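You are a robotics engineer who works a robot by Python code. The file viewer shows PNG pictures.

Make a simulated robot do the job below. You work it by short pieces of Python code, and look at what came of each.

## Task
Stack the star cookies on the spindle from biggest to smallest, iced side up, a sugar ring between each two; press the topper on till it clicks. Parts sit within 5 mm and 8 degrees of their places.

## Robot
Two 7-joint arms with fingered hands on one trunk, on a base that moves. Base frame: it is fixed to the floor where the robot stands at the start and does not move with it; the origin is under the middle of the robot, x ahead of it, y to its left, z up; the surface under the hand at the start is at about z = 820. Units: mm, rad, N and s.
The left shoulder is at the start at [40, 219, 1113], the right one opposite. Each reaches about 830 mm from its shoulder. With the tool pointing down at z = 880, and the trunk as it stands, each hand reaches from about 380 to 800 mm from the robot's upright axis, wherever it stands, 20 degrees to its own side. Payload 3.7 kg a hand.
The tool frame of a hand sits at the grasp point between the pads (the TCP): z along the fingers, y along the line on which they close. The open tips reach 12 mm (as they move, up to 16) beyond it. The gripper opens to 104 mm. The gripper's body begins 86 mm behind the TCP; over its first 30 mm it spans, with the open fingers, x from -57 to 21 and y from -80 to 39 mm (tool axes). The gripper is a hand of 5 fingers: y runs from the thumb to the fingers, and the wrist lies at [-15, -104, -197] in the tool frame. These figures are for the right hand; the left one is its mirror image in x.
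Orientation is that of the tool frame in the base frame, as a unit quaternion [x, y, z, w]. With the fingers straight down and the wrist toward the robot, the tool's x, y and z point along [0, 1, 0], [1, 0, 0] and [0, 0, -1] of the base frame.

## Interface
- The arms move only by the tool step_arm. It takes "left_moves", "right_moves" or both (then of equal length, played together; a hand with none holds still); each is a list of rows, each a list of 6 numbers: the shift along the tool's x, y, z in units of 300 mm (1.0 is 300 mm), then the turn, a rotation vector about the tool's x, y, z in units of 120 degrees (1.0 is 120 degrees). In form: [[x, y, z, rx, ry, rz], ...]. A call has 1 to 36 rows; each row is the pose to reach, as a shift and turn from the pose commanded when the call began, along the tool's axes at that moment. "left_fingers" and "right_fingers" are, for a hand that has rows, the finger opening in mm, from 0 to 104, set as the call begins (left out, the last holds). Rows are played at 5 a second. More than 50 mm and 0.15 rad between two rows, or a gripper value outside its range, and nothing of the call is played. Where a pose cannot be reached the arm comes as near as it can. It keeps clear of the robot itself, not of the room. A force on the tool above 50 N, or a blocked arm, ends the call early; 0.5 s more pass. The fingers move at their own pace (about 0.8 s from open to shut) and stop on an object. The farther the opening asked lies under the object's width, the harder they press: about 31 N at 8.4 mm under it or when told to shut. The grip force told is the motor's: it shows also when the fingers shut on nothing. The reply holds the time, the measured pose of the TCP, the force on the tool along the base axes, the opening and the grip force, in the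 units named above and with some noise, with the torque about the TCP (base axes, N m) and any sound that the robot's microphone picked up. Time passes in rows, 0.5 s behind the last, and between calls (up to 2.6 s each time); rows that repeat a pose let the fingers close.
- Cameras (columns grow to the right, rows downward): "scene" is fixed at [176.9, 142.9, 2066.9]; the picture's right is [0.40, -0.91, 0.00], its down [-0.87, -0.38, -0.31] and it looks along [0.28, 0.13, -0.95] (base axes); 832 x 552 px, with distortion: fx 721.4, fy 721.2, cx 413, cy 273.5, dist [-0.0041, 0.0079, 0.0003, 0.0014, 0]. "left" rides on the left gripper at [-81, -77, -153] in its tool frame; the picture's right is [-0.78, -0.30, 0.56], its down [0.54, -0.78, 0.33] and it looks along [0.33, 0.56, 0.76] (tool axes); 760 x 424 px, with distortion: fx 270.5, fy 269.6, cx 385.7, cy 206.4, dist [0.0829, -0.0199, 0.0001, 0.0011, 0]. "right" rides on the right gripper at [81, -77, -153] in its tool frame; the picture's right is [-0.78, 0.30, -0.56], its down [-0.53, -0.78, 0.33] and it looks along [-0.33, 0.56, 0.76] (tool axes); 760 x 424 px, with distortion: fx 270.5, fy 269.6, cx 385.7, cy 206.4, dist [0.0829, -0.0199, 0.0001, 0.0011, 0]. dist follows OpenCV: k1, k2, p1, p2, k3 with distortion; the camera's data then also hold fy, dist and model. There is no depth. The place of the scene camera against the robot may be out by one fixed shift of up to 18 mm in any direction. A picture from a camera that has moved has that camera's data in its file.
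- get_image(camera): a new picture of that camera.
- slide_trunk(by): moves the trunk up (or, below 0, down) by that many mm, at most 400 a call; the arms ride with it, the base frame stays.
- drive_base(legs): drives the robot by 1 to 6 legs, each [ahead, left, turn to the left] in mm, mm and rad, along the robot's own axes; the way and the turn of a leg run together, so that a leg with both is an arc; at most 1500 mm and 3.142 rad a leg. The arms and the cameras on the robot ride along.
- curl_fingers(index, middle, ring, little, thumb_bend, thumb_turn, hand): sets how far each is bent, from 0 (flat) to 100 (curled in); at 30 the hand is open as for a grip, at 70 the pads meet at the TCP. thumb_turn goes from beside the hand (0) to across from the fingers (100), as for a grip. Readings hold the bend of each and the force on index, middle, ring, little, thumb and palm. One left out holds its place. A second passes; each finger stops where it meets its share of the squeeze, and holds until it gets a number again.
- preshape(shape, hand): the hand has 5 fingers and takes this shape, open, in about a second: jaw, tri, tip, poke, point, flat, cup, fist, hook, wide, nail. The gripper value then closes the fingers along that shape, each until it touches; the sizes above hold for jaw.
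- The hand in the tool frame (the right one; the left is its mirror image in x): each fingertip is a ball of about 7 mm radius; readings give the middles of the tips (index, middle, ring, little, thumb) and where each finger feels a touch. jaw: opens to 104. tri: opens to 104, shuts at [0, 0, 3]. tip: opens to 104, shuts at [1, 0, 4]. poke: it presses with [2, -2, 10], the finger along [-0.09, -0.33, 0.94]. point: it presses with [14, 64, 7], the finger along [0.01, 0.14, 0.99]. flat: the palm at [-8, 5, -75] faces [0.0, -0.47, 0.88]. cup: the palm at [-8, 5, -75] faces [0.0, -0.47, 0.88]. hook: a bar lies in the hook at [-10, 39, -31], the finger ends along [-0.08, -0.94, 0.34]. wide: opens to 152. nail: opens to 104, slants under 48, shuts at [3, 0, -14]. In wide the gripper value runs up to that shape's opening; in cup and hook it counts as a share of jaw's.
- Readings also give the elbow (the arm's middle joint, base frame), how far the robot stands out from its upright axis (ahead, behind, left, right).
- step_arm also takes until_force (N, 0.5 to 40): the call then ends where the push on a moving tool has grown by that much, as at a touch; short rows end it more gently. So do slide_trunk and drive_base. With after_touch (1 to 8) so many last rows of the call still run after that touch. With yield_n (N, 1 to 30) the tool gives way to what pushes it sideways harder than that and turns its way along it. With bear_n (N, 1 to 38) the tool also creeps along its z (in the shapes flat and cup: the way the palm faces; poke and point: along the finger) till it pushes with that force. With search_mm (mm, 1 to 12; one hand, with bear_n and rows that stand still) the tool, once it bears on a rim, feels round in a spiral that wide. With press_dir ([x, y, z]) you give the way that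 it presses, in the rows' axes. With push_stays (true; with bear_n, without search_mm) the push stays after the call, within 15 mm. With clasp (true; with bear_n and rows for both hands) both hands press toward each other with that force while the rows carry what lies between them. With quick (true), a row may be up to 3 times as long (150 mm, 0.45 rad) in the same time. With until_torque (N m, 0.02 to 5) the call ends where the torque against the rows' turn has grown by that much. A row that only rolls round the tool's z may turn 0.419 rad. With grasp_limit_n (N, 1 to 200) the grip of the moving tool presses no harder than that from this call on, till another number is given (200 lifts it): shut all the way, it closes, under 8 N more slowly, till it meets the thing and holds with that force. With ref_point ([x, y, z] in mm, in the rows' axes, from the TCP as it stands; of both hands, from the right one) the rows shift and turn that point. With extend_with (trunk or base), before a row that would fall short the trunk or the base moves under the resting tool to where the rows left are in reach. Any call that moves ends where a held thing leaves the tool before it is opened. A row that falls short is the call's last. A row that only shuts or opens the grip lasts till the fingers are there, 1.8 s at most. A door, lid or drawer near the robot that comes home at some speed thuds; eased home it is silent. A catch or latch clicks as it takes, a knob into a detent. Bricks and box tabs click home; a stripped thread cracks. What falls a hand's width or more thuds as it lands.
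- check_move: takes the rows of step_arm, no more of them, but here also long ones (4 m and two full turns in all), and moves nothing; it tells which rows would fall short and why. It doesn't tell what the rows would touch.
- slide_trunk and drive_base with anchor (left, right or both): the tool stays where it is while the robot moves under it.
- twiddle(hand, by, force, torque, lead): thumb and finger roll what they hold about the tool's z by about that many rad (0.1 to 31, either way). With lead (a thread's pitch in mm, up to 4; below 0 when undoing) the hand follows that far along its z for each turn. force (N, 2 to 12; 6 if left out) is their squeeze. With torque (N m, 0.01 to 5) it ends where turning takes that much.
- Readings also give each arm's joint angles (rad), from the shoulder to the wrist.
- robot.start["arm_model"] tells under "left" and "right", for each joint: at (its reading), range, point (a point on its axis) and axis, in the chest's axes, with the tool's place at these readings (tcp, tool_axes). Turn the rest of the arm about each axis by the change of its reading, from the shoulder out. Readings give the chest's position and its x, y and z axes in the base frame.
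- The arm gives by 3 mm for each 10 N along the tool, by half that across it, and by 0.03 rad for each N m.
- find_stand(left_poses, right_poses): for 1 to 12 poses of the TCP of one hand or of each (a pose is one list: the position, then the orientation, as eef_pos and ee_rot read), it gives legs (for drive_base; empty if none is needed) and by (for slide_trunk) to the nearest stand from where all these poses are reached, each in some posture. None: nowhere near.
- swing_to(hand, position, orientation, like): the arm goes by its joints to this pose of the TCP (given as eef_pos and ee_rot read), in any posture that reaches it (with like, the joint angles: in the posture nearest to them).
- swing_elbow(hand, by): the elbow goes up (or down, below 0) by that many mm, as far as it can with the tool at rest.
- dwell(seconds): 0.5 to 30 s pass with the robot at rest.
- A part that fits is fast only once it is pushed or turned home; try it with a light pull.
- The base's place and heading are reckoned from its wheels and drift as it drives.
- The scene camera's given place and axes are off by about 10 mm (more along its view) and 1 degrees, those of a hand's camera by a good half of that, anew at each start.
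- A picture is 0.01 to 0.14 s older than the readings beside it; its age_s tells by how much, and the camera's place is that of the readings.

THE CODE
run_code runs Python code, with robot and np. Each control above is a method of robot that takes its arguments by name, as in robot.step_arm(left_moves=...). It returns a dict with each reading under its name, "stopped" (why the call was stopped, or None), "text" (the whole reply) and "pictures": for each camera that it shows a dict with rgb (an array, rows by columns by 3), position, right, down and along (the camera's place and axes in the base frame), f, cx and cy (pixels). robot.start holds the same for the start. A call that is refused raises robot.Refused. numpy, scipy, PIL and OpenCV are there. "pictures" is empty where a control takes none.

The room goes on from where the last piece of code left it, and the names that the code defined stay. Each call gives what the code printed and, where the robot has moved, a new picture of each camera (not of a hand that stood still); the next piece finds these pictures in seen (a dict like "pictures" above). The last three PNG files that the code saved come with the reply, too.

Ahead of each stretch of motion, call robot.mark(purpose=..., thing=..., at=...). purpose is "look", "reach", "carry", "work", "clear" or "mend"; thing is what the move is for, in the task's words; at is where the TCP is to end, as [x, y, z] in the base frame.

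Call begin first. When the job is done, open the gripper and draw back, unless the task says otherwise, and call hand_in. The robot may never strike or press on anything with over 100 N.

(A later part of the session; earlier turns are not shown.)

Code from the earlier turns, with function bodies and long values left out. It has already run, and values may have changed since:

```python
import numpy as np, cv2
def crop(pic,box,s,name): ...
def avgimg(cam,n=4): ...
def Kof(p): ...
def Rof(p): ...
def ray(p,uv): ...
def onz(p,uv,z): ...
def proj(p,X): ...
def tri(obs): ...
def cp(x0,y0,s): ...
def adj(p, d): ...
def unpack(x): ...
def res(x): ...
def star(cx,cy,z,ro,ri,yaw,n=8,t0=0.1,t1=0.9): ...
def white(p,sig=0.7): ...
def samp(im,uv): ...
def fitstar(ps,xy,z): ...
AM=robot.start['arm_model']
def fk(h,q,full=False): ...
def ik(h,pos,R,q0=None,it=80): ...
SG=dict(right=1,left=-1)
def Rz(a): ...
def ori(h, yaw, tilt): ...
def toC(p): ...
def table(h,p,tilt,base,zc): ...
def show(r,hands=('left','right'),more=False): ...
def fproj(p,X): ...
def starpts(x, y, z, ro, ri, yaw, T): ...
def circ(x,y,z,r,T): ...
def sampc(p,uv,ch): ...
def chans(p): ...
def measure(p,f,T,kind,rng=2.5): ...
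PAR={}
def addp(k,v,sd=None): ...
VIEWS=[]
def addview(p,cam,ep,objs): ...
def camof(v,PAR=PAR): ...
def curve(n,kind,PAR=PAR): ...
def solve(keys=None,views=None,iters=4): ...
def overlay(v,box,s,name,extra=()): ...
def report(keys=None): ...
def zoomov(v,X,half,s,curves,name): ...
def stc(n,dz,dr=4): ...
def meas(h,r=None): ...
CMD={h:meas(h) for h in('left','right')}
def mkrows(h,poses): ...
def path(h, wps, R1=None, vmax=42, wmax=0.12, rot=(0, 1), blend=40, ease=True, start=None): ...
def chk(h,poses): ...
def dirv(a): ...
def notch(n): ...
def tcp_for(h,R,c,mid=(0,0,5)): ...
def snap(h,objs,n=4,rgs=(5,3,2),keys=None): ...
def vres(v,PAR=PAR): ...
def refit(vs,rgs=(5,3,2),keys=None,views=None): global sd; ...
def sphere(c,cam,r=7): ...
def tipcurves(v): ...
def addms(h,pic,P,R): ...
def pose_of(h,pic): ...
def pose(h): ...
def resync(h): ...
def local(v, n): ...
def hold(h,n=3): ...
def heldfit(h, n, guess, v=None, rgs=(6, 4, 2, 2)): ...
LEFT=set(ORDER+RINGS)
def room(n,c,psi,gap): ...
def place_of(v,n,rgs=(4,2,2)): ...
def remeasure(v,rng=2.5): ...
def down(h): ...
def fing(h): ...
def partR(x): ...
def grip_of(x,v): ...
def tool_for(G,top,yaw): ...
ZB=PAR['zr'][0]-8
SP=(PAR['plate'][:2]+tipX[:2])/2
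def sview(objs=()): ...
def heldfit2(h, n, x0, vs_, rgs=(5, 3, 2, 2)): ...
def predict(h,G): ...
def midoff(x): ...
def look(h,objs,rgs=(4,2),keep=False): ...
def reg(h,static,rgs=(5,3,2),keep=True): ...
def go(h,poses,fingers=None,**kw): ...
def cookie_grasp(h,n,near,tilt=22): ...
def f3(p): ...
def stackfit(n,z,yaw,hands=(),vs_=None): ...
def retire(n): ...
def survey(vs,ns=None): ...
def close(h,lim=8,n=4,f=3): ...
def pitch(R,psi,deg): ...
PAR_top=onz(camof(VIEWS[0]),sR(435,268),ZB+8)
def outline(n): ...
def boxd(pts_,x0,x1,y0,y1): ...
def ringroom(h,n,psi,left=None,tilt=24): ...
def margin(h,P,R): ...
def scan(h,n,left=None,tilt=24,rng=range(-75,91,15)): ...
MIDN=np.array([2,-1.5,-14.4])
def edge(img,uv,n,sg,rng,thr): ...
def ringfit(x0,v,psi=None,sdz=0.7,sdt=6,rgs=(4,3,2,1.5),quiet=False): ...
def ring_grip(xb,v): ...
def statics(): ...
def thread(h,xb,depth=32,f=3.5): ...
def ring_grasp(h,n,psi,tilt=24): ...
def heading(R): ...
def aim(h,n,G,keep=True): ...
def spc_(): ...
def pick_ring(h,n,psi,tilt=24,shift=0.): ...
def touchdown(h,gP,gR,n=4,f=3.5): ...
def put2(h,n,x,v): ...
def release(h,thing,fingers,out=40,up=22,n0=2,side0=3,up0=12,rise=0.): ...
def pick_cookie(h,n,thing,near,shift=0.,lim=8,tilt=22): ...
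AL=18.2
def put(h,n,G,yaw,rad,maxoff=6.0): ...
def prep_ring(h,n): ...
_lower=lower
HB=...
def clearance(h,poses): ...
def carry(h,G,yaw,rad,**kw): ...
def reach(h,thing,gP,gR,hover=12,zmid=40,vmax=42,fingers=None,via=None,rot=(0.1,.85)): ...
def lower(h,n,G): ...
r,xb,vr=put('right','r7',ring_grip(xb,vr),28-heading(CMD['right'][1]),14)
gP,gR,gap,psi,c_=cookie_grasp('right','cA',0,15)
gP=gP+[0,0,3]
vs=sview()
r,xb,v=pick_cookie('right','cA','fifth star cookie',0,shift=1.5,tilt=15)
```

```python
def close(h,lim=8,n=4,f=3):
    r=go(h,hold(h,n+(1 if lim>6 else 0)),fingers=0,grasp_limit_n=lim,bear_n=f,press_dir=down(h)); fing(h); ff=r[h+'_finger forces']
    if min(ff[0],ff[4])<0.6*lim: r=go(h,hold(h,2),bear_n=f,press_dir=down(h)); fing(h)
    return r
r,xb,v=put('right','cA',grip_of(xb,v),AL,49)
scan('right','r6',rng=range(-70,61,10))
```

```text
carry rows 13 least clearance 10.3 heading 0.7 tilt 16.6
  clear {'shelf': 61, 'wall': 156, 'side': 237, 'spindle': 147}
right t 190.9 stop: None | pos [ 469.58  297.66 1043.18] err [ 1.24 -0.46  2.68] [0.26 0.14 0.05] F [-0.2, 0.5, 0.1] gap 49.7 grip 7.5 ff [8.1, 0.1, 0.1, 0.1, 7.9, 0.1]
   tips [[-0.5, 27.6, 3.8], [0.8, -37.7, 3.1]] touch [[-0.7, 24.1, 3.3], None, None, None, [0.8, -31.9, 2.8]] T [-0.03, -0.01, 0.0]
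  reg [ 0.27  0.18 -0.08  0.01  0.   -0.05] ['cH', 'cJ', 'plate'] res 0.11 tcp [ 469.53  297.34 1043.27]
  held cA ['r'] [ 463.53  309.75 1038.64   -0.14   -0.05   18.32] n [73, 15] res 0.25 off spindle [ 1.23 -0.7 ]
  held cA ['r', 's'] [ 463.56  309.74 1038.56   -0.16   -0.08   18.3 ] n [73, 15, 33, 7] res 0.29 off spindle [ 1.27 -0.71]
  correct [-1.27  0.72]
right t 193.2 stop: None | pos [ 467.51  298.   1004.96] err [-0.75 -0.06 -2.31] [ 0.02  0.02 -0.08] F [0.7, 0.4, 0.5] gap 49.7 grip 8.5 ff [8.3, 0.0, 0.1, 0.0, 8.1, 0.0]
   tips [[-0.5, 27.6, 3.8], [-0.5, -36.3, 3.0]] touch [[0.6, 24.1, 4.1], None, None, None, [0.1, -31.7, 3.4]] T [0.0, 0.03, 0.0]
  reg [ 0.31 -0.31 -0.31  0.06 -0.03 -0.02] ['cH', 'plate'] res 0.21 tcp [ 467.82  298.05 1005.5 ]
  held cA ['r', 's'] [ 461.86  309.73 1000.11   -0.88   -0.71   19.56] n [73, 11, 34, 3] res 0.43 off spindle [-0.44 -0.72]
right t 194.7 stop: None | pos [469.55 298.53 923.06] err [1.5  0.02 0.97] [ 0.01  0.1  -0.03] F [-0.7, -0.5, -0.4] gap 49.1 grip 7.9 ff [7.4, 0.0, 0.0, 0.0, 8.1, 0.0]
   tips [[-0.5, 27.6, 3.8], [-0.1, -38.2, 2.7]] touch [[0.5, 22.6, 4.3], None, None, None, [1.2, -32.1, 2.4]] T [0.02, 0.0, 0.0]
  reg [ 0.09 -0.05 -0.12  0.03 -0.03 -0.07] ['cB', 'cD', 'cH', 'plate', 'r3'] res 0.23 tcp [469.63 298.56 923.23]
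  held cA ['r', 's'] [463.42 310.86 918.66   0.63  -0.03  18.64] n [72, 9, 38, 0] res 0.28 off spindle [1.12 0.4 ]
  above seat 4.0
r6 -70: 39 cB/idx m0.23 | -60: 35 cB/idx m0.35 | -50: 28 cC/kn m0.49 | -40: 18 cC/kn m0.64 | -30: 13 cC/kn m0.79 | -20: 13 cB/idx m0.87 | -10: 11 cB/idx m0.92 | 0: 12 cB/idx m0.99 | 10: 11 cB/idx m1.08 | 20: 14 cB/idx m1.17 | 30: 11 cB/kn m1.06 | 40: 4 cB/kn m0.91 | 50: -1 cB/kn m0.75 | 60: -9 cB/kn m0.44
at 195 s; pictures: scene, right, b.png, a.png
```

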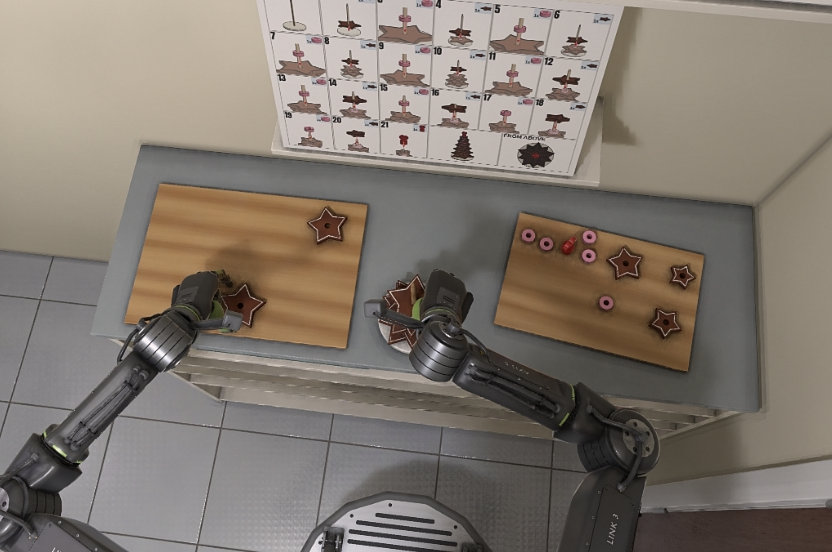

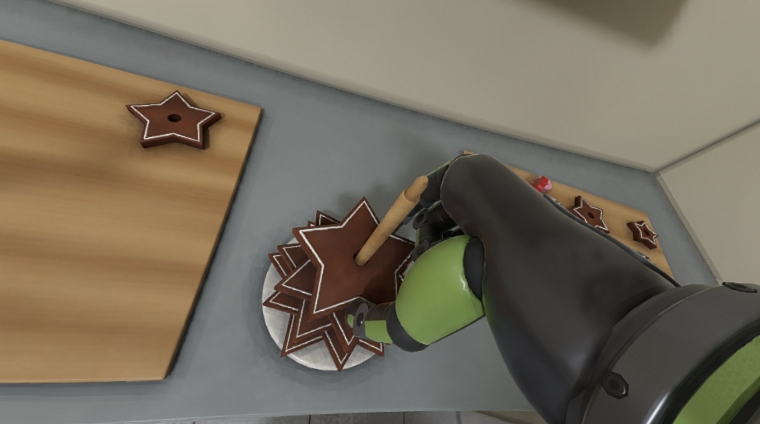

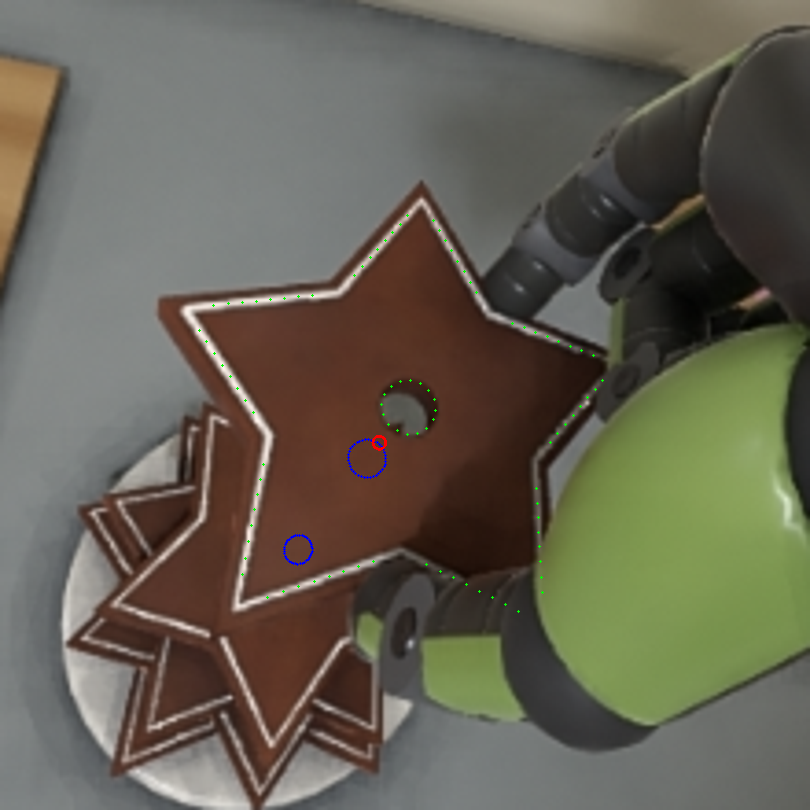

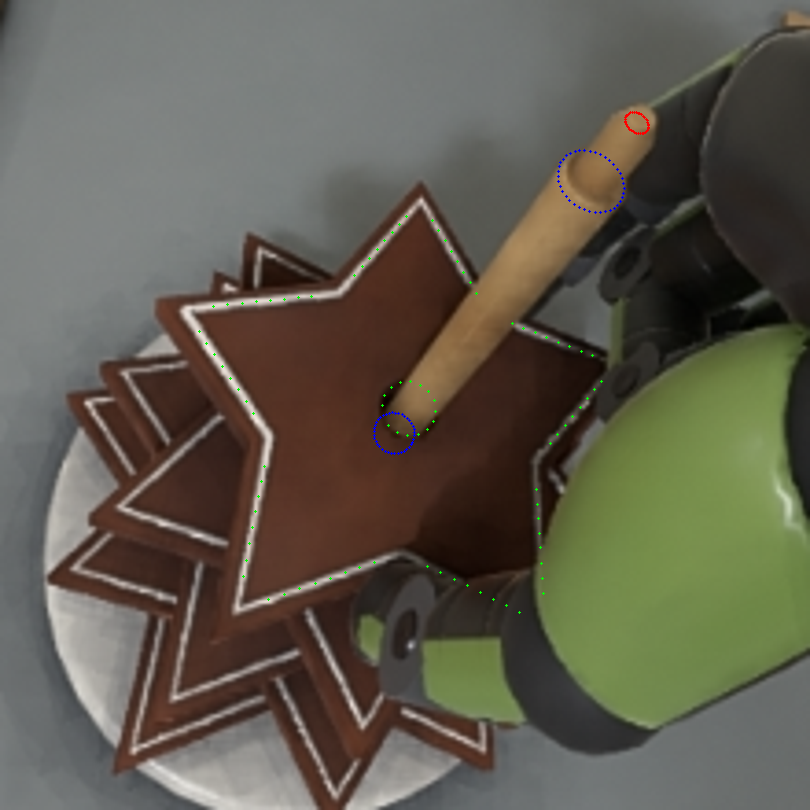

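```python
release('right','fifth star cookie',62,out=70,up=30,up0=17,rise=-2.2)
gP,gR=ring_grasp('right','r6',15)
robot.mark(purpose='reach',thing='sugar ring',at=f3(gP))
last=robot.preshape(shape='nail',hand='right'); resync('right')
reach('right','sugar ring',gP,gR,hover=12,fingers=36); fing('right')
vs=sview(); survey(vs); xs=stackfit('cA',915.7,18.5,vs_=[vs])
ZTOP=915.8
if prep_ring('right','r6'): r,xb,vr=pick_ring('right','r6',15)
```

```text
right t 196.7 stop: None | pos [468.7  229.57 953.09] err [-1.93  1.   -0.14] [-0.08  0.03 -0.07] F [-0.9, -0.1, -0.2] gap 62.2 grip 0.0 ff [0.0, 0.0, 0.1, 0.1, 0.0, 0.0]
  clear {'shelf': 121, 'wall': 152, 'side': 115, 'spindle': 100}
right t 200.5 stop: None | pos [626.01  17.51 833.13] err [ 1.78 -1.97 -1.05] [ 0.01 -0.25 -0.14] F [0.0, -0.3, 1.0] gap 34.9 grip 0.0 ff [0.0, 0.0, 0.0, 0.1, 0.0, 0.0]
   q [0.897, 0.97, -0.869, 1.389, 1.332, -0.871, 0.431] elbow [ 201.21 -330.33 1001.8 ]
   tips [[2.9, 25.5, -14.2], [2.7, -24.7, -15.2]] touch None T [0.0, -0.04, 0.03]
  survey cB:0.3(28) cC:-- cD:0.1(39) cH:0.1(40) cJ:0.1(29) r1:0.1(24) r2:0.0(24) r3:0.1(24) r4:0.1(24) r6:0.1(24)
  held cA ['s'] [462.99 310.16 916.36   0.03   0.68  19.27] n [80, 4] res 0.22 off spindle [ 0.69 -0.29]
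  reg [-0.29  0.07 -0.23 -0.02 -0.04 -0.04] ['r1', 'r2', 'r3', 'r4'] res 0.15 tcp [625.57  17.73 833.18]
  ring [624.08  15.88 835.16   0.72   0.77] [11, 9, 13, 15, 24] res 0.27 off spindle [ 161.78 -294.57]
right t 202.0 stop: None | pos [623.68  20.26 822.91] err [-0.93  0.58 -2.77] [ 0.17 -0.15 -0.08] F [0.3, -0.3, 2.7] gap 36.1 grip 0.0 ff [1.2, 0.0, 0.1, 0.0, 2.1, 0.0]
   tips [[2.9, 25.5, -14.2], [2.3, -25.0, -14.8]] touch [[-2.7, 19.9, -7.4], None, None, None, [-1.4, -28.1, -8.0]] T [-0.06, 0.0, -0.01]
  reg [ 0.44 -0.32  0.92 -0.03  0.06 -0.05] ['cB', 'r1', 'r2', 'r3', 'r4'] res 0.18 tcp [624.66  19.95 822.4 ]
  height over plan 0.2
  ring [624.13  15.75 835.2   -0.28   2.23] [7, 7, 12, 14, 26] res 0.21 off spindle [ 161.83 -294.7 ]
  ring from mid [-0.37 -0.06  1.11]
right t 203.3 stop: None | pos [623.35  19.78 822.35] err [-1.31 -0.17 -0.05] [0.04 0.06 0.03] F [-0.9, -0.7, 2.6] gap 19.1 grip 5.1 ff [4.9, 0.1, 0.0, 0.0, 6.6, 0.0]
   tips [[3.8, 15.3, -13.4], [2.7, -19.2, -15.5]] touch [[-0.5, 11.1, -10.1], None, None, None, [2.9, -14.9, -11.8]] T [0.05, 0.03, 0.02]
  reg [ 0.36 -0.38  0.92 -0.02  0.05 -0.04] ['cB', 'r1', 'r2', 'r3', 'r4'] res 0.17 tcp [624.33  19.63 821.86]
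  ring [622.55  15.62 835.19   0.1    3.12] [11, 6, 14, 14, 26] res 0.31 off spindle [ 160.26 -294.83]
right t 204.4 stop: None | pos [624.71  18.6  839.51] err [ 0.38 -1.04 -2.35] [ 0.01  0.04 -0.16] F [0.5, 0.1, -0.2] gap 17.9 grip 3.2 ff [3.7, 0.0, 0.1, 0.1, 3.5, 0.1]
   tips [[3.8, 15.2, -12.2], [2.7, -19.2, -15.5]] touch [[0.9, 9.8, -12.6], None, None, None, [3.6, -12.7, -13.1]] T [-0.01, 0.03, -0.01]
  reg [-0.   -1.06 -0.54  0.06 -0.01 -0.1 ] ['r1', 'r2', 'r3', 'r4'] res 0.17 tcp [625.27  19.18 840.59]
  ring [623.09  15.03 853.54   0.5    3.32] [11, 8, 14, 14, 26] res 0.36 off spindle [ 160.79 -295.42]
at 204 s; pictures: scene, right, a.png
```

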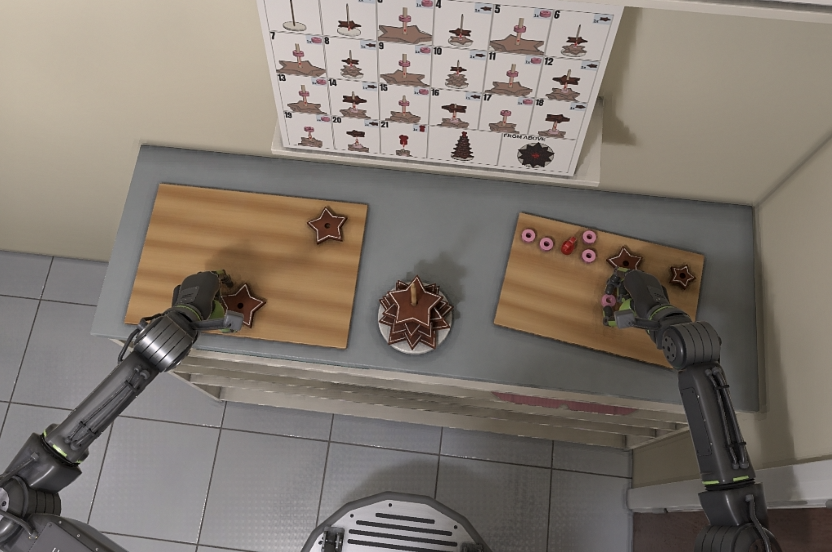

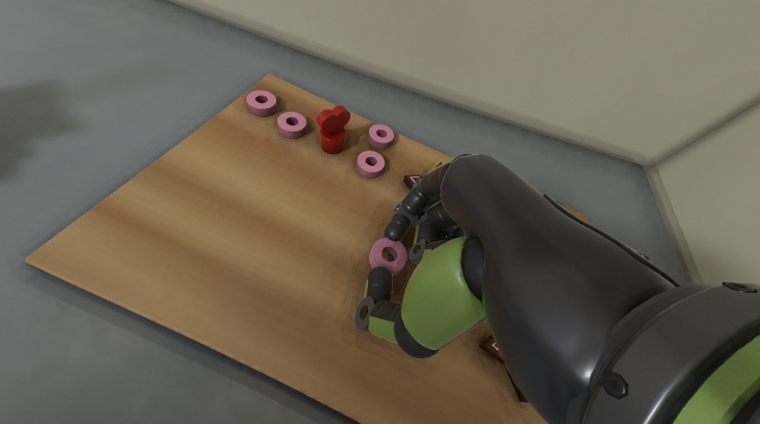

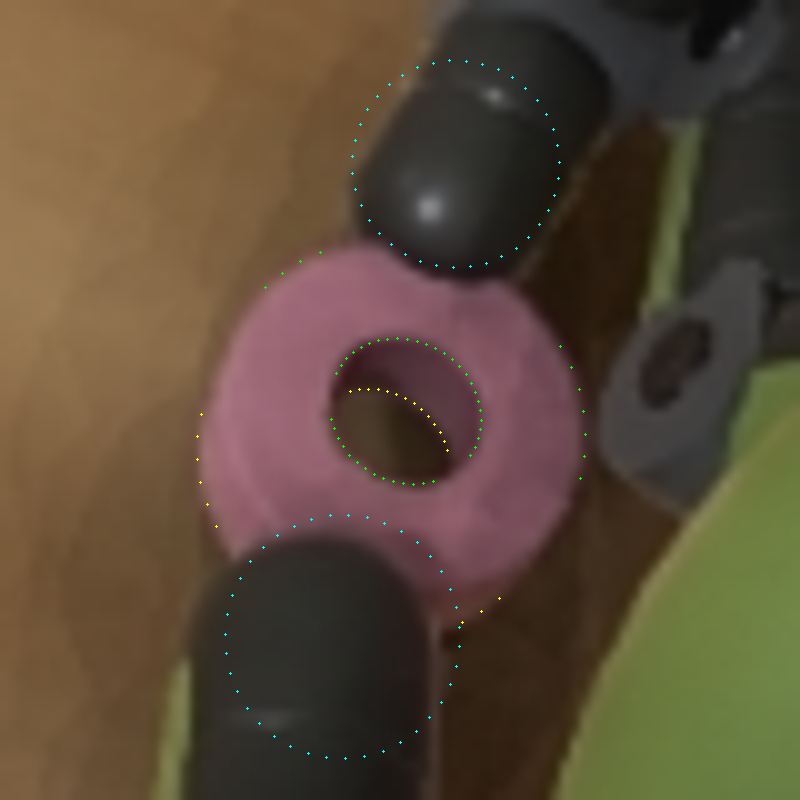

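```python
res=put('right','r6',ring_grip(xb,vr),20-heading(CMD['right'][1]),14)
print(res is None)
if res is not None: r,xb,vr=res; print(r['text'][:1500])
```

```text
carry rows 15 least clearance 10.3 heading 20.0 tilt 24.0
  clear {'shelf': 74, 'wall': 151, 'side': 116, 'spindle': 127}
right t 208.4 stop: None | pos [ 464.75  314.23 1022.5 ] err [ 0.64 -0.54 -0.55] [-0.2   0.25 -0.05] F [-1.0, -0.9, 0.1] gap 17.8 grip 2.9 ff [3.5, 0.1, 0.0, 0.0, 3.6, 0.0]
   tips [[3.8, 15.2, -12.2], [2.7, -19.2, -15.5]] touch [[1.1, 9.4, -13.2], None, None, None, [4.2, -13.2, -13.2]] T [-0.01, 0.03, 0.01]
  reg [ 0.83 -0.87 -0.38  0.13  0.01 -0.05] ['cH', 'cJ', 'plate'] res 0.16 tcp [ 465.91  314.26 1023.59]
  ring [ 464.64  310.12 1035.36    0.5     2.47] [11, 8, 15, 15, 25] res 0.39 off spindle [ 2.35 -0.33]
  correct [-2.17  0.29]
right t 210.3 stop: None | pos [462.6  315.98 989.79] err [-1.14  1.43 -1.8 ] [ 0.04  0.06 -0.01] F [0.2, 0.0, 0.3] gap 17.8 grip 3.0 ff [3.4, 0.1, 0.0, 0.1, 3.4, 0.0]
   tips [[3.8, 15.2, -12.2], [2.7, -19.2, -15.5]] touch [[1.2, 9.4, -13.2], None, None, None, [4.8, -13.1, -14.5]] T [0.0, -0.01, -0.03]
  reg [ 1.14  0.15 -0.83  0.04  0.02 -0.06] ['cH', 'cJ', 'plate'] res 0.15 tcp [462.9  314.85 990.69]
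  ring [ 462.26  310.71 1001.74    4.2    -0.37] [11, 9, 1, 15, 13] res 0.46 off spindle [-0.03  0.26]
right t 212.0 stop: None | pos [462.38 315.41 916.1 ] err [-0.53  0.89  1.35] [-0.06  0.03 -0.08] F [1.0, -0.4, 0.0] gap 17.8 grip 2.8 ff [3.9, 0.0, 0.0, 0.1, 2.8, 0.1]
   tips [[3.8, 15.2, -12.2], [2.7, -19.2, -15.5]] touch [[0.7, 10.2, -12.5], None, None, None, [3.8, -13.5, -13.7]] T [0.03, 0.02, -0.01]
  reg [ 1.03  0.9   0.59  0.06 -0.04 -0.07] ['cH', 'cJ', 'plate', 'r3'] res 0.18 tcp [462.84 314.37 915.41]
  ring [462.57 310.26 926.34   4.78  -3.72] [10, 8, 4, 16, 9] res 0.56 off spindle [ 0.27 -0.19]
  above seat 2.5
False
time: 212.0
left_eef_pos: [343.5, 609.9, 851.2]
left_ee_rot: [0.465, 0.878, -0.051, 0.102]
left_contact_force: [0.2, -0.2, -0.1]
left_ft_torque: [0.01, -0.01, 0.02]
left_finger_gap: 66.3
left_grip_force: 0.0
left_shape: tip
left_bend: [45.0, 93.0, 95.0, 96.0, 43.0, 100.0]
left_finger forces: [0.0, 0.0, 0.1, 0.0, 0.0, 0.0]
left_fingertips: [[0.1, 39.7, 2.6], [8.2, -3.4, -48.0], [25.0, -7.0, -55.8], [35.3, -8.2, -61.7], [0.3, -41.5, 2.8]]
left_joint angles: [0.833, 1.197, -0.909, 1.901, 0.895, -1.059, 1.072]
left_elbow: [-65.7, 662.4, 1034.0]
right_eef_pos: [461.7, 314.5, 915.2]
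right_ee_rot: [0.562, 0.801, 0.118, -0.17]
right_contact_force: [1.0, -0.4, 0.0]
right_ft_torque: [0.03, 0.02, -0.01]
right_finger_gap: 17.8
right_grip_force: 2.8
right_shape: nail
right_bend: [73.0, 98.0, 99.0, 100.0, 50.0, 100.0]
right_finger forces: [3.9, 0.0, 0.0, 0.1, 2.8, 0.1]
right_fingertips: [[3.8, 15.2, -12.2], [-8.9, -4.8, -54.3], [-25.8, -5.8, -60.3], [-37.6, -6.3, -66.7], [2.7, -19.2, -15.5]]
right_touch: [[0.7, 10.2, -12.5], -, -, -, [3.8, -13.5, -13.7]]
right_joint angles: [1.162, 0.45, -1.121, 1.789, 0.791, -1.292, 1.304]
right_elbow: [362.2, -91.3, 999.2]
right joints allow a turn about the tool's z of: [2.443, -2.618]
trunk travel left (down, up): [-350.0, 121.0]
robot x, y, heading: [-42.5, 135.2, 0.318]
stands out: [593.0, 373.0, 584.0, 410.0]
chest position: [-39.7, 137.9, 1112.3]
chest axes: [[0.9497, 0.3131, -0.0021], [-0.3131, 0.9497, -0.0014], [0.0015, 0.002, 1.0]]
at 212 s; pictures: scene, right, b.png, a.png
```

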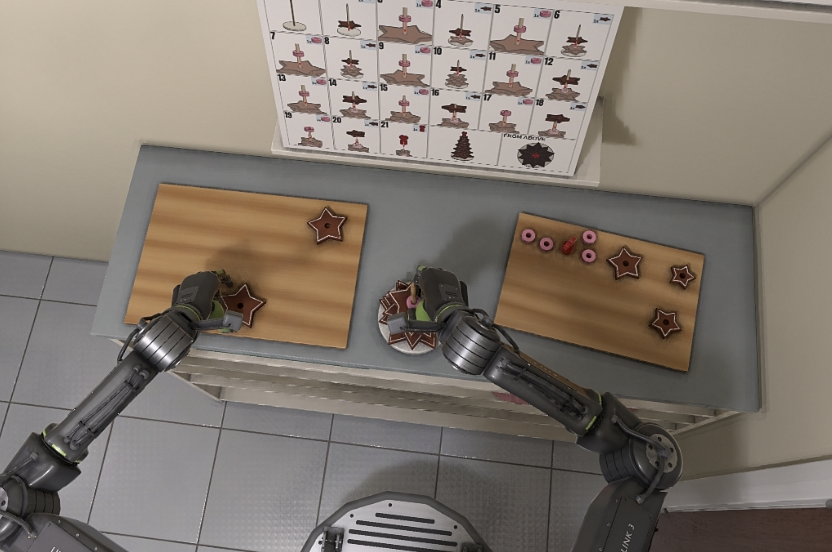

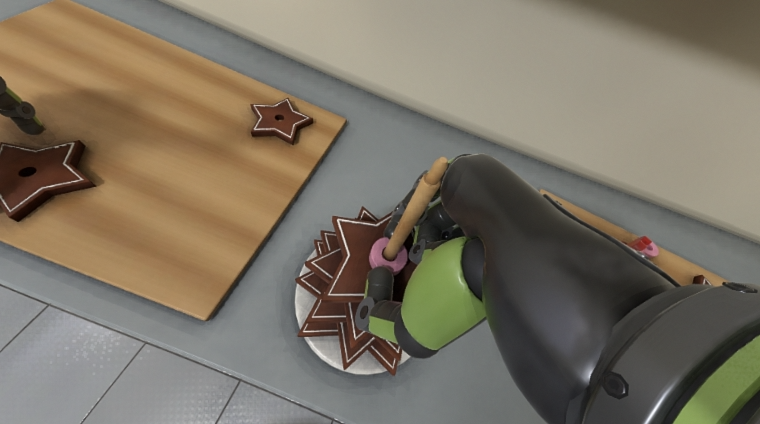

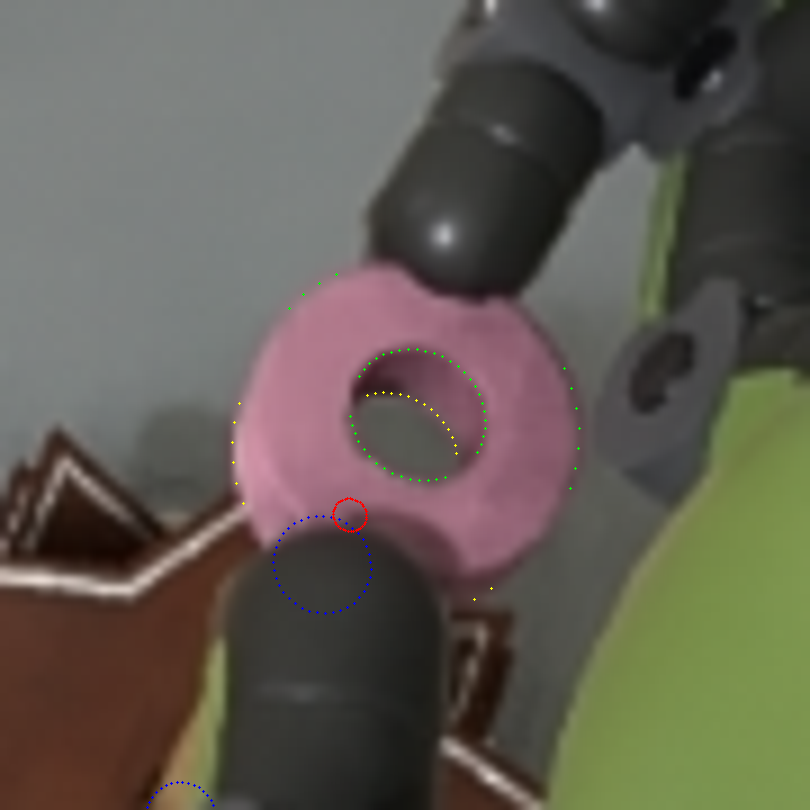

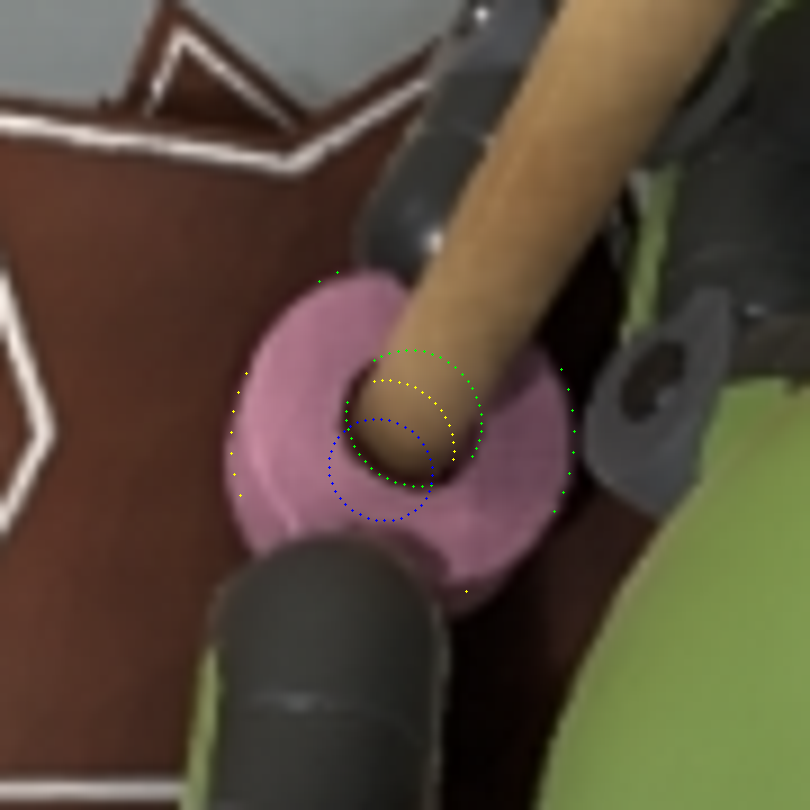

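```python
import inspect
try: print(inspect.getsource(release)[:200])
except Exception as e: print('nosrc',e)
r=release('right','sugar ring',36,rise=-0.5)
ZTOP+=9
print(ZTOP, LEFT, f3(CMD['right'][0]))
```

```text
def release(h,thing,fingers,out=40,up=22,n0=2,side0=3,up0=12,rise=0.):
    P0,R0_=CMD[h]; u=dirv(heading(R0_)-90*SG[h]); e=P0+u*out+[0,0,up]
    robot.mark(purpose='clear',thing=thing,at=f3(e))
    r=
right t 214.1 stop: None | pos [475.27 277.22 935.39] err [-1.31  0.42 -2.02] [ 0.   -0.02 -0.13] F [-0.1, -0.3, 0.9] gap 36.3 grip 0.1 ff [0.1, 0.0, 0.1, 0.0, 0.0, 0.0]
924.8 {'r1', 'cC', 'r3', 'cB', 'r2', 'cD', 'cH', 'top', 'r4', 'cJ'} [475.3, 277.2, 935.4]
at 214 s; pictures: scene, right
```

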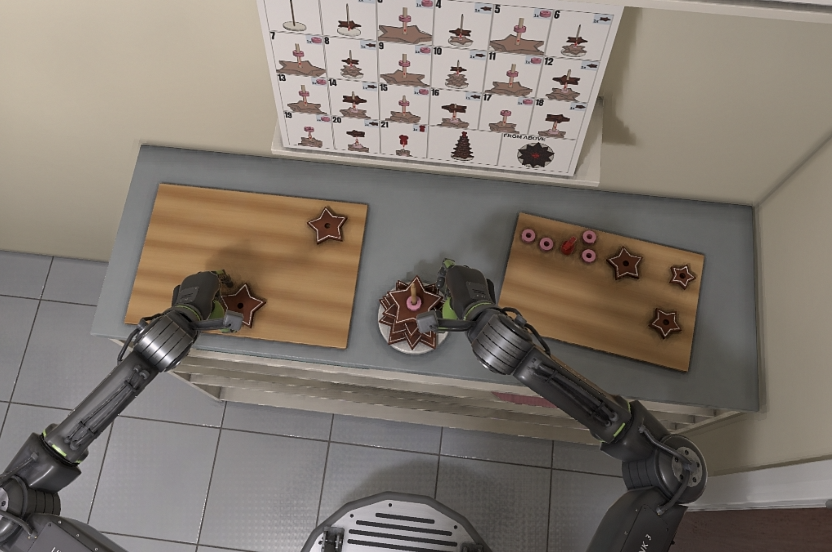

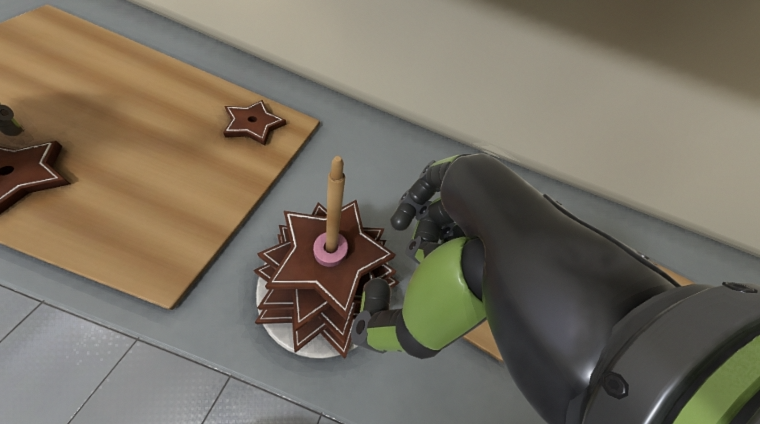

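```python
vs=sview(); survey(vs)
print({n:PAR[n].round(1).tolist() for n in LEFT if n!='top'}, PAR_top)
for n in ['r1','r2','r3','r4']:
    scan('right',n,tilt=22,rng=range(-90,61,10))
print(HB)
```

```text
survey cB:0.1(40) cC:0.1(40) cD:0.0(40) cH:0.1(40) cJ:0.1(30) r1:0.1(24) r2:0.1(24) r3:0.1(24) r4:0.2(24)
{'r1': [686.1, 186.6], 'cC': [632.9, -90.0, 50.5, 24.3, 14.2], 'r3': [728.8, 85.5], 'cB': [707.1, 8.9, 27.5, 29.3, 17.1], 'r2': [684.1, 151.0], 'cD': [726.4, -89.5, 69.0, 19.2, 11.3], 'cH': [552.5, 528.0, 32.6, 34.5, 20.0], 'r4': [694.1, 73.8], 'cJ': [352.4, 599.2, 16.3, 39.4, 22.9]} [690.64 113.88 835.25]
r1 -90: -7 r2/idx m-1.00 | -80: -7 r2/idx m-1.00 | -70: -5 r2/idx m0.36 | -60: -4 r2/kn m0.50 | -50: -8 r2/kn m0.57 | -40: -13 r2/kn m0.66 | -30: -18 top/hand m0.75 | -20: -21 top/hand m0.80 | -10: -18 top/hand m0.84 | 0: -16 r2/kn m0.86 | 10: -17 top/hand m0.85 | 20: -19 top/hand m0.76 | 30: -24 top/hand m0.53 | 40: -23 top/hand m-1.00 | 50: -16 top/hand m-1.00 | 60: -8 top/hand m-1.00
r2 -90: -14 top/hand m-1.00 | -80: -17 top/hand m0.37 | -70: -20 top/hand m0.41 | -60: -23 top/hand m0.46 | -50: -26 top/hand m0.54 | -40: -30 top/hand m0.64 | -30: -35 top/hand m0.76 | -20: -40 top/hand m0.88 | -10: -41 top/hand m0.94 | 0: -41 top/hand m0.95 | 10: -41 top/hand m0.95 | 20: -39 top/hand m0.84 | 30: -41 top/hand m0.64 | 40: -41 top/hand m0.21 | 50: -41 top/hand m-1.00 | 60: -38 top/hand m-1.00
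r3 -90: -40 top/hand m-1.00 | -80: -34 top/hand m-1.00 | -70: -29 top/hand m0.54 | -60: -25 top/hand m0.61 | -50: -22 top/hand m0.70 | -40: -18 top/hand m0.80 | -30: -15 top/hand m0.91 | -20: -8 top/hand m0.95 | -10: -4 cB/kn m0.91 | 0: -8 r4/thb m0.81 | 10: -8 r4/thb m0.65 | 20: -8 r4/thb m0.35 | 30: -8 r4/thb m-1.00 | 40: -7 r4/thb m-1.00 | 50: -1 r4/thb m-1.00 | 60: 4 r4/thb m-1.00
r4 -90: -23 top/hand m0.35 | -80: -18 top/hand m0.34 | -70: -12 top/hand m0.39 | -60: -5 top/hand m0.48 | -50: 1 top/hand m0.58 | -40: -6 cB/kn m0.70 | -30: -10 cB/kn m0.82 | -20: -14 cB/kn m0.95 | -10: -17 cB/kn m1.05 | 0: -14 cB/kn m1.09 | 10: -17 cB/kn m0.98 | 20: -13 cB/kn m0.82 | 30: -8 cB/kn m0.59 | 40: -6 r3/idx m-1.00 | 50: -3 r3/kn m-1.00 | 60: -8 r3/kn m-1.00
[[   0.   45.  -30.   22.]
 [ -20.   22.  -65.   28.]
 [   5.   22.  -65.   24.]
 [ -38.   18.  -65.   26.]
 [ -15.  -10. -105.   42.]
 [ -15.  -45. -140.   45.]
 [ -15. -104. -197.   68.]
 [ -15.  -75. -165.   52.]
 [  81.  -77. -160.   34.]
 [  40.  -85. -170.   22.]
 [   0.  -40.  -55.   28.]]
at 214 s; pictures: none, as the robot has not moved
```

```python
def mg2(h,P,R,d=0,dl=0,dz=0):
    ch=np.array(last['chest position'])+d*dirv(18.2)+dl*dirv(108.2)+[0,0,dz]; CA=np.array(last['chest axes']).T
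    q,e,mg,el=ik(h,CA.T@(P-ch),CA.T@R,last[h+'_joint angles'],it=60)
    return (round(mg,2) if e<2 else -1), round(q[3],2), toC(ch+CA@el).round(0).tolist()
def spp(h,z,psi,tilt):
    R=ori(h,psi,tilt); return tcp_for(h,R,np.r_[SP,z-2],MIDN*[SG[h],1,1]),R
tests=[]
for n in('r1','r2'):
    for psi in (0,-15,-30): tests.append(('left',n+' %d'%psi,*ring_grasp('left',n,psi,22)))
for z in (943,1036):
    for psi in (0,18,35): tests.append(('left','sp%d %d'%(z,psi),*spp('left',z,psi,20)))
for z in (970,1036,1075):
    for psi in (0,18,36,54): tests.append(('right','sp%d %d'%(z,psi),*spp('right',z,psi,14)))
for h,nm,P,R in tests:
    print(h,nm,[mg2(h,P,R,d)[:2] for d in (0,60,85,110)])
print(AM['left']['range'])
```

```text
left r1 0 [(-1, np.float64(0.03)), (-1, np.float64(0.03)), (np.float64(0.17), np.float64(0.58)), (np.float64(0.26), np.float64(0.82))]
left r1 -15 [(-1, np.float64(0.03)), (-1, np.float64(0.03)), (-1, np.float64(0.03)), (np.float64(0.2), np.float64(0.59))]
left r1 -30 [(-1, np.float64(0.39)), (-1, np.float64(0.03)), (-1, np.float64(0.03)), (-1, np.float64(0.03))]
left r2 0 [(-1, np.float64(0.03)), (-1, np.float64(0.03)), (np.float64(0.07), np.float64(0.48)), (np.float64(0.18), np.float64(0.76))]
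left r2 -15 [(-1, np.float64(0.03)), (-1, np.float64(0.03)), (-1, np.float64(0.03)), (np.float64(0.11), np.float64(0.52))]
left r2 -30 [(-1, np.float64(0.03)), (-1, np.float64(0.03)), (-1, np.float64(0.03)), (-1, np.float64(0.03))]
left sp943 0 [(np.float64(0.81), np.float64(1.7)), (np.float64(0.56), np.float64(1.95)), (np.float64(0.46), np.float64(2.05)), (np.float64(0.37), np.float64(2.15))]
left sp943 18 [(np.float64(0.69), np.float64(1.79)), (np.float64(0.48), np.float64(2.03)), (np.float64(0.39), np.float64(2.12)), (np.float64(0.3), np.float64(2.21))]
left sp943 35 [(np.float64(0.52), np.float64(1.82)), (np.float64(0.45), np.float64(2.04)), (np.float64(0.38), np.float64(2.13)), (np.float64(0.3), np.float64(2.21))]
left sp1036 0 [(np.float64(0.74), np.float64(1.66)), (np.float64(0.6), np.float64(1.91)), (np.float64(0.5), np.float64(2.01)), (np.float64(0.41), np.float64(2.1))]
left sp1036 18 [(np.float64(0.65), np.float64(1.75)), (np.float64(0.52), np.float64(1.99)), (np.float64(0.43), np.float64(2.08)), (np.float64(0.35), np.float64(2.17))]
left sp1036 35 [(np.float64(0.53), np.float64(1.78)), (np.float64(0.51), np.float64(2.0)), (np.float64(0.43), np.float64(2.09)), (np.float64(0.35), np.float64(2.17))]
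right sp970 0 [(np.float64(0.51), np.float64(1.72)), (np.float64(0.47), np.float64(1.95)), (np.float64(0.46), np.float64(2.03)), (np.float64(0.4), np.float64(2.11))]
right sp970 18 [(np.float64(0.65), np.float64(1.73)), (np.float64(0.54), np.float64(1.97)), (np.float64(0.46), np.float64(2.06)), (np.float64(0.37), np.float64(2.14))]
right sp970 36 [(np.float64(0.78), np.float64(1.68)), (np.float64(0.59), np.float64(1.93)), (np.float64(0.49), np.float64(2.02)), (np.float64(0.4), np.float64(2.11))]
right sp970 54 [(np.float64(0.84), np.float64(1.56)), (np.float64(0.68), np.float64(1.83)), (np.float64(0.58), np.float64(1.93)), (np.float64(0.49), np.float64(2.03))]
right sp1036 0 [(np.float64(0.52), np.float64(1.68)), (np.float64(0.5), np.float64(1.9)), (np.float64(0.5), np.float64(1.99)), (np.float64(0.45), np.float64(2.06))]
right sp1036 18 [(np.float64(0.63), np.float64(1.69)), (np.float64(0.59), np.float64(1.92)), (np.float64(0.5), np.float64(2.01)), (np.float64(0.42), np.float64(2.1))]
right sp1036 36 [(np.float64(0.73), np.float64(1.64)), (np.float64(0.63), np.float64(1.88)), (np.float64(0.54), np.float64(1.98)), (np.float64(0.45), np.float64(2.07))]
right sp1036 54 [(np.float64(0.77), np.float64(1.52)), (np.float64(0.73), np.float64(1.79)), (np.float64(0.63), np.float64(1.89)), (np.float64(0.53), np.float64(1.98))]
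right sp1075 0 [(np.float64(0.52), np.float64(1.63)), (np.float64(0.51), np.float64(1.85)), (np.float64(0.5), np.float64(1.94)), (np.float64(0.5), np.float64(2.01))]
right sp1075 18 [(np.float64(0.62), np.float64(1.64)), (np.float64(0.59), np.float64(1.87)), (np.float64(0.55), np.float64(1.96)), (np.float64(0.47), np.float64(2.04))]
right sp1075 36 [(np.float64(0.7), np.float64(1.59)), (np.float64(0.68), np.float64(1.84)), (np.float64(0.59), np.float64(1.93)), (np.float64(0.5), np.float64(2.02))]
right sp1075 54 [(np.float64(0.73), np.float64(1.47)), (np.float64(0.73), np.float64(1.74)), (np.float64(0.68), np.float64(1.84)), (np.float64(0.58), np.float64(1.93))]
[[-1.15192, 2.96706], [-0.40143, 2.56563], [-2.56563, 2.56563], [0.03491, 2.51327], [-2.86234, 2.86234], [-2.00713, 2.00713], [-3.00197, 3.00197]]
at 214 s; pictures: none, as the robot has not moved
```

```python
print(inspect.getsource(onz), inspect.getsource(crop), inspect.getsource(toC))
q=camof(vs)
for z in (150,250,300,350,400):
    print(z,[toC(onz(q,uv,z)).round(0).tolist() for uv in [(385,492),(302,548),(490,548)]])
for z in (0,100):
    print('cab',z,[toC(onz(q,uv,z)).round(0).tolist() for uv in [(300,411),(450,428),(400,421)]])
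from PIL import Image
Image.fromarray(vs['p']['rgb'].astype(np.uint8)[330:552,230:600]).resize((1110,666),Image.LANCZOS).save('a.png')
for n in('r1','r2'):
    for psi in (10,18,25,35): print(n,psi,[mg2('left',*ring_grasp('left',n,psi,22),d) for d in (70,85,95)], clearance('left',[ring_grasp('left',n,psi,22)]))
```

```text
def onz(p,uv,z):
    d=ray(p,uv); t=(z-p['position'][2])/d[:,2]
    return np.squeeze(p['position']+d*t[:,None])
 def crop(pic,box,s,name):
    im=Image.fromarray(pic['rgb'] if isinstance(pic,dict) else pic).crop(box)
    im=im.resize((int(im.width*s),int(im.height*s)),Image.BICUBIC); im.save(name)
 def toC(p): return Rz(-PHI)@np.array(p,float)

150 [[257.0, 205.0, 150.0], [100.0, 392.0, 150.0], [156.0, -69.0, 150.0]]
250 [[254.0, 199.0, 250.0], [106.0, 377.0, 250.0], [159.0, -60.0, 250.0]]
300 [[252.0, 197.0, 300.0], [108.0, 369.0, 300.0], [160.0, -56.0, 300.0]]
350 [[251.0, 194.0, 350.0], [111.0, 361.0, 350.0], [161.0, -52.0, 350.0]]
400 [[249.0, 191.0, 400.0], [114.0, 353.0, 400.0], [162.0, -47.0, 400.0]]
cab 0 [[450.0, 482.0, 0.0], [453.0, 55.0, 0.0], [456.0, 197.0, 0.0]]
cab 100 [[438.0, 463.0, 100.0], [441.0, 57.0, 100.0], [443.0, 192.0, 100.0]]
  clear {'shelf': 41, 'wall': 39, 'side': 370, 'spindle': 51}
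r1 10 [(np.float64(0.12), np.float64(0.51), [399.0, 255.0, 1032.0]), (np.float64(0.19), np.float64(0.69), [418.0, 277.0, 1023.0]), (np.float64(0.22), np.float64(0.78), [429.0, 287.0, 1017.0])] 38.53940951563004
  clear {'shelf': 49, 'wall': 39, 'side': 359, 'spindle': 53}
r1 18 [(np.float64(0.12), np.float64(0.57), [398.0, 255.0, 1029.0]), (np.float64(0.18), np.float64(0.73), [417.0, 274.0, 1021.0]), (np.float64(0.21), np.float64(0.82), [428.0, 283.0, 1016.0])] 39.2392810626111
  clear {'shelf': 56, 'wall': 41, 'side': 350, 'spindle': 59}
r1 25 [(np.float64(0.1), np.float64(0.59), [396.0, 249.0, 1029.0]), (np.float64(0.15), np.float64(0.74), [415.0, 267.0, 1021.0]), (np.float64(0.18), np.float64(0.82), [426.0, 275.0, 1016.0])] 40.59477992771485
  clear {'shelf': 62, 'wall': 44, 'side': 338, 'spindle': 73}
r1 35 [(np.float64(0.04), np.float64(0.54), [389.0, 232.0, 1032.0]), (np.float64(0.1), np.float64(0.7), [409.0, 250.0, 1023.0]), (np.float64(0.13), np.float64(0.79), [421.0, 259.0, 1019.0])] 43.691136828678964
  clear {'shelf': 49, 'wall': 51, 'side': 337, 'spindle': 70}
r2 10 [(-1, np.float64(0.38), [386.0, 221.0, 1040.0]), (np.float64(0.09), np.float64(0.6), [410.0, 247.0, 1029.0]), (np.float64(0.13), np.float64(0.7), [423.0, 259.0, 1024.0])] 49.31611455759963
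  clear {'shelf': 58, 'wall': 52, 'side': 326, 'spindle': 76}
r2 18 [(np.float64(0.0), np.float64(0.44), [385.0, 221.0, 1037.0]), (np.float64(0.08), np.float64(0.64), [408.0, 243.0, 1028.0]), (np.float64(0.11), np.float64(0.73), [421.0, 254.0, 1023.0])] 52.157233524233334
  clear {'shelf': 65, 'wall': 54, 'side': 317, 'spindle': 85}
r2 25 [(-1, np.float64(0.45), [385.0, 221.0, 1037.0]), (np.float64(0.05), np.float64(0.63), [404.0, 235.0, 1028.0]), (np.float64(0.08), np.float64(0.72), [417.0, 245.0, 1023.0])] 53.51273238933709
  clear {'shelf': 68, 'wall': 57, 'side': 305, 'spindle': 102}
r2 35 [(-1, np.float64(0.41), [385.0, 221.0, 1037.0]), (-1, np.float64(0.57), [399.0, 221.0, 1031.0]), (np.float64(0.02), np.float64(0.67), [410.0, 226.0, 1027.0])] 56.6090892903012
at 214 s; pictures: a.png
```

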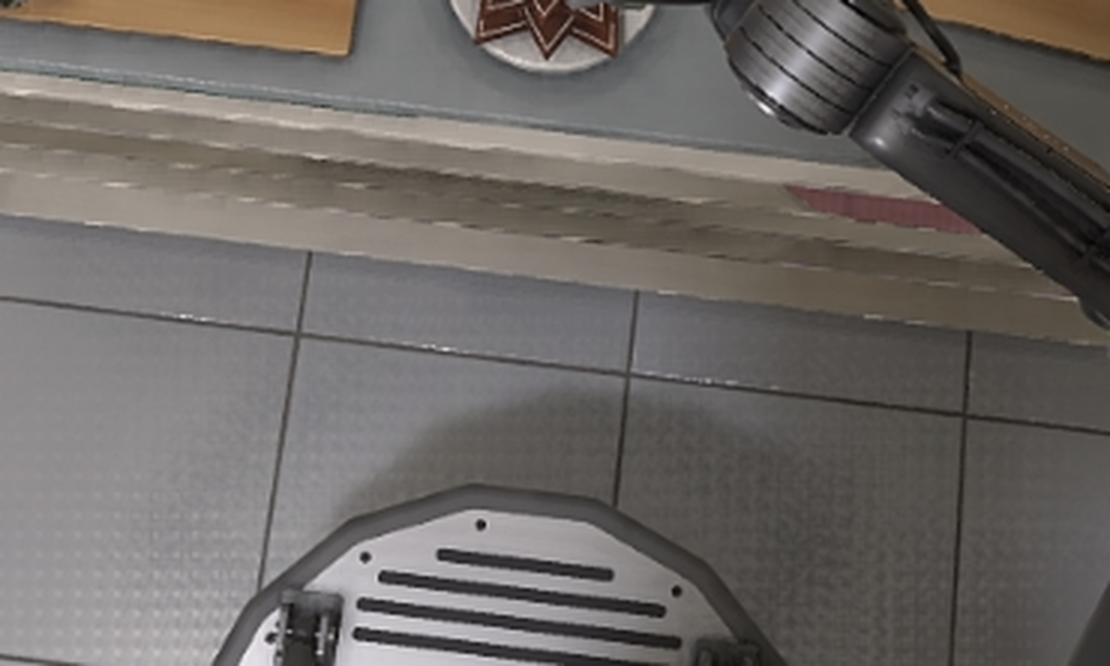

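```python
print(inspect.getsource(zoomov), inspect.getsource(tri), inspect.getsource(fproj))
X=np.r_[PAR_top[:2],850]
cand=[]
for i,v in enumerate(VIEWS):
    q=camof(v); d=X-q['position']
    if d@q['along']<=0: continue
    uv=fproj(q,X[None])[0]; Hh,Ww=v['p']['rgb'].shape[:2]
    if 15<uv[0]<Ww-15 and 15<uv[1]<Hh-15: cand.append((i,v['cam'],round(np.linalg.norm(d)),uv.round(0).tolist(),round(np.degrees(np.arctan2(d[1],d[0]))),round(np.degrees(np.arcsin(-d[2]/np.linalg.norm(d))))))
for c_ in cand: print(c_)
```

```text
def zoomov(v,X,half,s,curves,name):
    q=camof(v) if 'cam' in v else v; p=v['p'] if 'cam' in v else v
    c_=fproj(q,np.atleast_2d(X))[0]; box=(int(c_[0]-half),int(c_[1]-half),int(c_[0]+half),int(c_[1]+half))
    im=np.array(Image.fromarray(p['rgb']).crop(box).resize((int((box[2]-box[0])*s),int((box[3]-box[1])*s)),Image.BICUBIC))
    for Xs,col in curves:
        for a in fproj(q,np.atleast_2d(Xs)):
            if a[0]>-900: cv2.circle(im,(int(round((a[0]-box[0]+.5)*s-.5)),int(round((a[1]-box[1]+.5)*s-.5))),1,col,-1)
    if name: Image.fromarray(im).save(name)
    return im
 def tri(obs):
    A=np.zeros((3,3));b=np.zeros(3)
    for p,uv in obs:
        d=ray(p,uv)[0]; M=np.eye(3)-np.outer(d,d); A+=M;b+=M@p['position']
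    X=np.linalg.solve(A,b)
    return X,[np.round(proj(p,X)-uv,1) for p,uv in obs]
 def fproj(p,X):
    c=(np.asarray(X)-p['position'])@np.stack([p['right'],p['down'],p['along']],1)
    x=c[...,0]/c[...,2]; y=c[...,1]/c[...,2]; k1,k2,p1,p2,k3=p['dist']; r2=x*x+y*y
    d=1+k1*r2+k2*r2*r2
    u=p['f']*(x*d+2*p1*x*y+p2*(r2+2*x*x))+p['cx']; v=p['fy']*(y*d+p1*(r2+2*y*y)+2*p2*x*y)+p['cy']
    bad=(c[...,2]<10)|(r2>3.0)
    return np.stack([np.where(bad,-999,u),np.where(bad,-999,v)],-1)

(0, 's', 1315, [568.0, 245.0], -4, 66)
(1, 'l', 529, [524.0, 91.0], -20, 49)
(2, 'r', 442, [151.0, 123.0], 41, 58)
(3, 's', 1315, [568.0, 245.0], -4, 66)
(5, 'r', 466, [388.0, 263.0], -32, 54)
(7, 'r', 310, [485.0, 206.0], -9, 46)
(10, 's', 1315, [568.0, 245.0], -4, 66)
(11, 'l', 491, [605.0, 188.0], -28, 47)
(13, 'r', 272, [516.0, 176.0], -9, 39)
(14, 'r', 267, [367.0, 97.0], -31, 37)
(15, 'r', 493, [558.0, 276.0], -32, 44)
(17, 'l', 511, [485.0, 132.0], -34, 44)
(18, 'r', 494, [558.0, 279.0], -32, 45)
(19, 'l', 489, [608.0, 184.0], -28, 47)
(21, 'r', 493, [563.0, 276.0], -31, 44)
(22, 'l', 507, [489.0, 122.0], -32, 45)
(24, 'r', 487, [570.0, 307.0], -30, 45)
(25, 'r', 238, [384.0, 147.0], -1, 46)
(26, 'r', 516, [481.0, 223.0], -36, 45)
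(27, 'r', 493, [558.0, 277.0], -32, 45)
at 214 s; pictures: none, as the robot has not moved
```

```python
tiles=[]
for i,half in [(25,30),(14,27),(13,30),(7,25),(2,17),(1,15)]:
    v=VIEWS[i]
    cur=[(np.array([[*PAR_top[:2],ZB+z] for z in range(0,61,10)]),(0,255,0))]
    im=zoomov(v,np.r_[PAR_top[:2],850],half,8,cur,None); tiles.append(np.array(Image.fromarray(im).resize((480,480),Image.BICUBIC)))
Image.fromarray(np.vstack([np.hstack(tiles[:3]),np.hstack(tiles[3:])])).save('a.png')
crop(VIEWS[0]['p'],(330,95,590,180),5,'b.png')
```

```text
at 214 s; pictures: a.png, b.png
```

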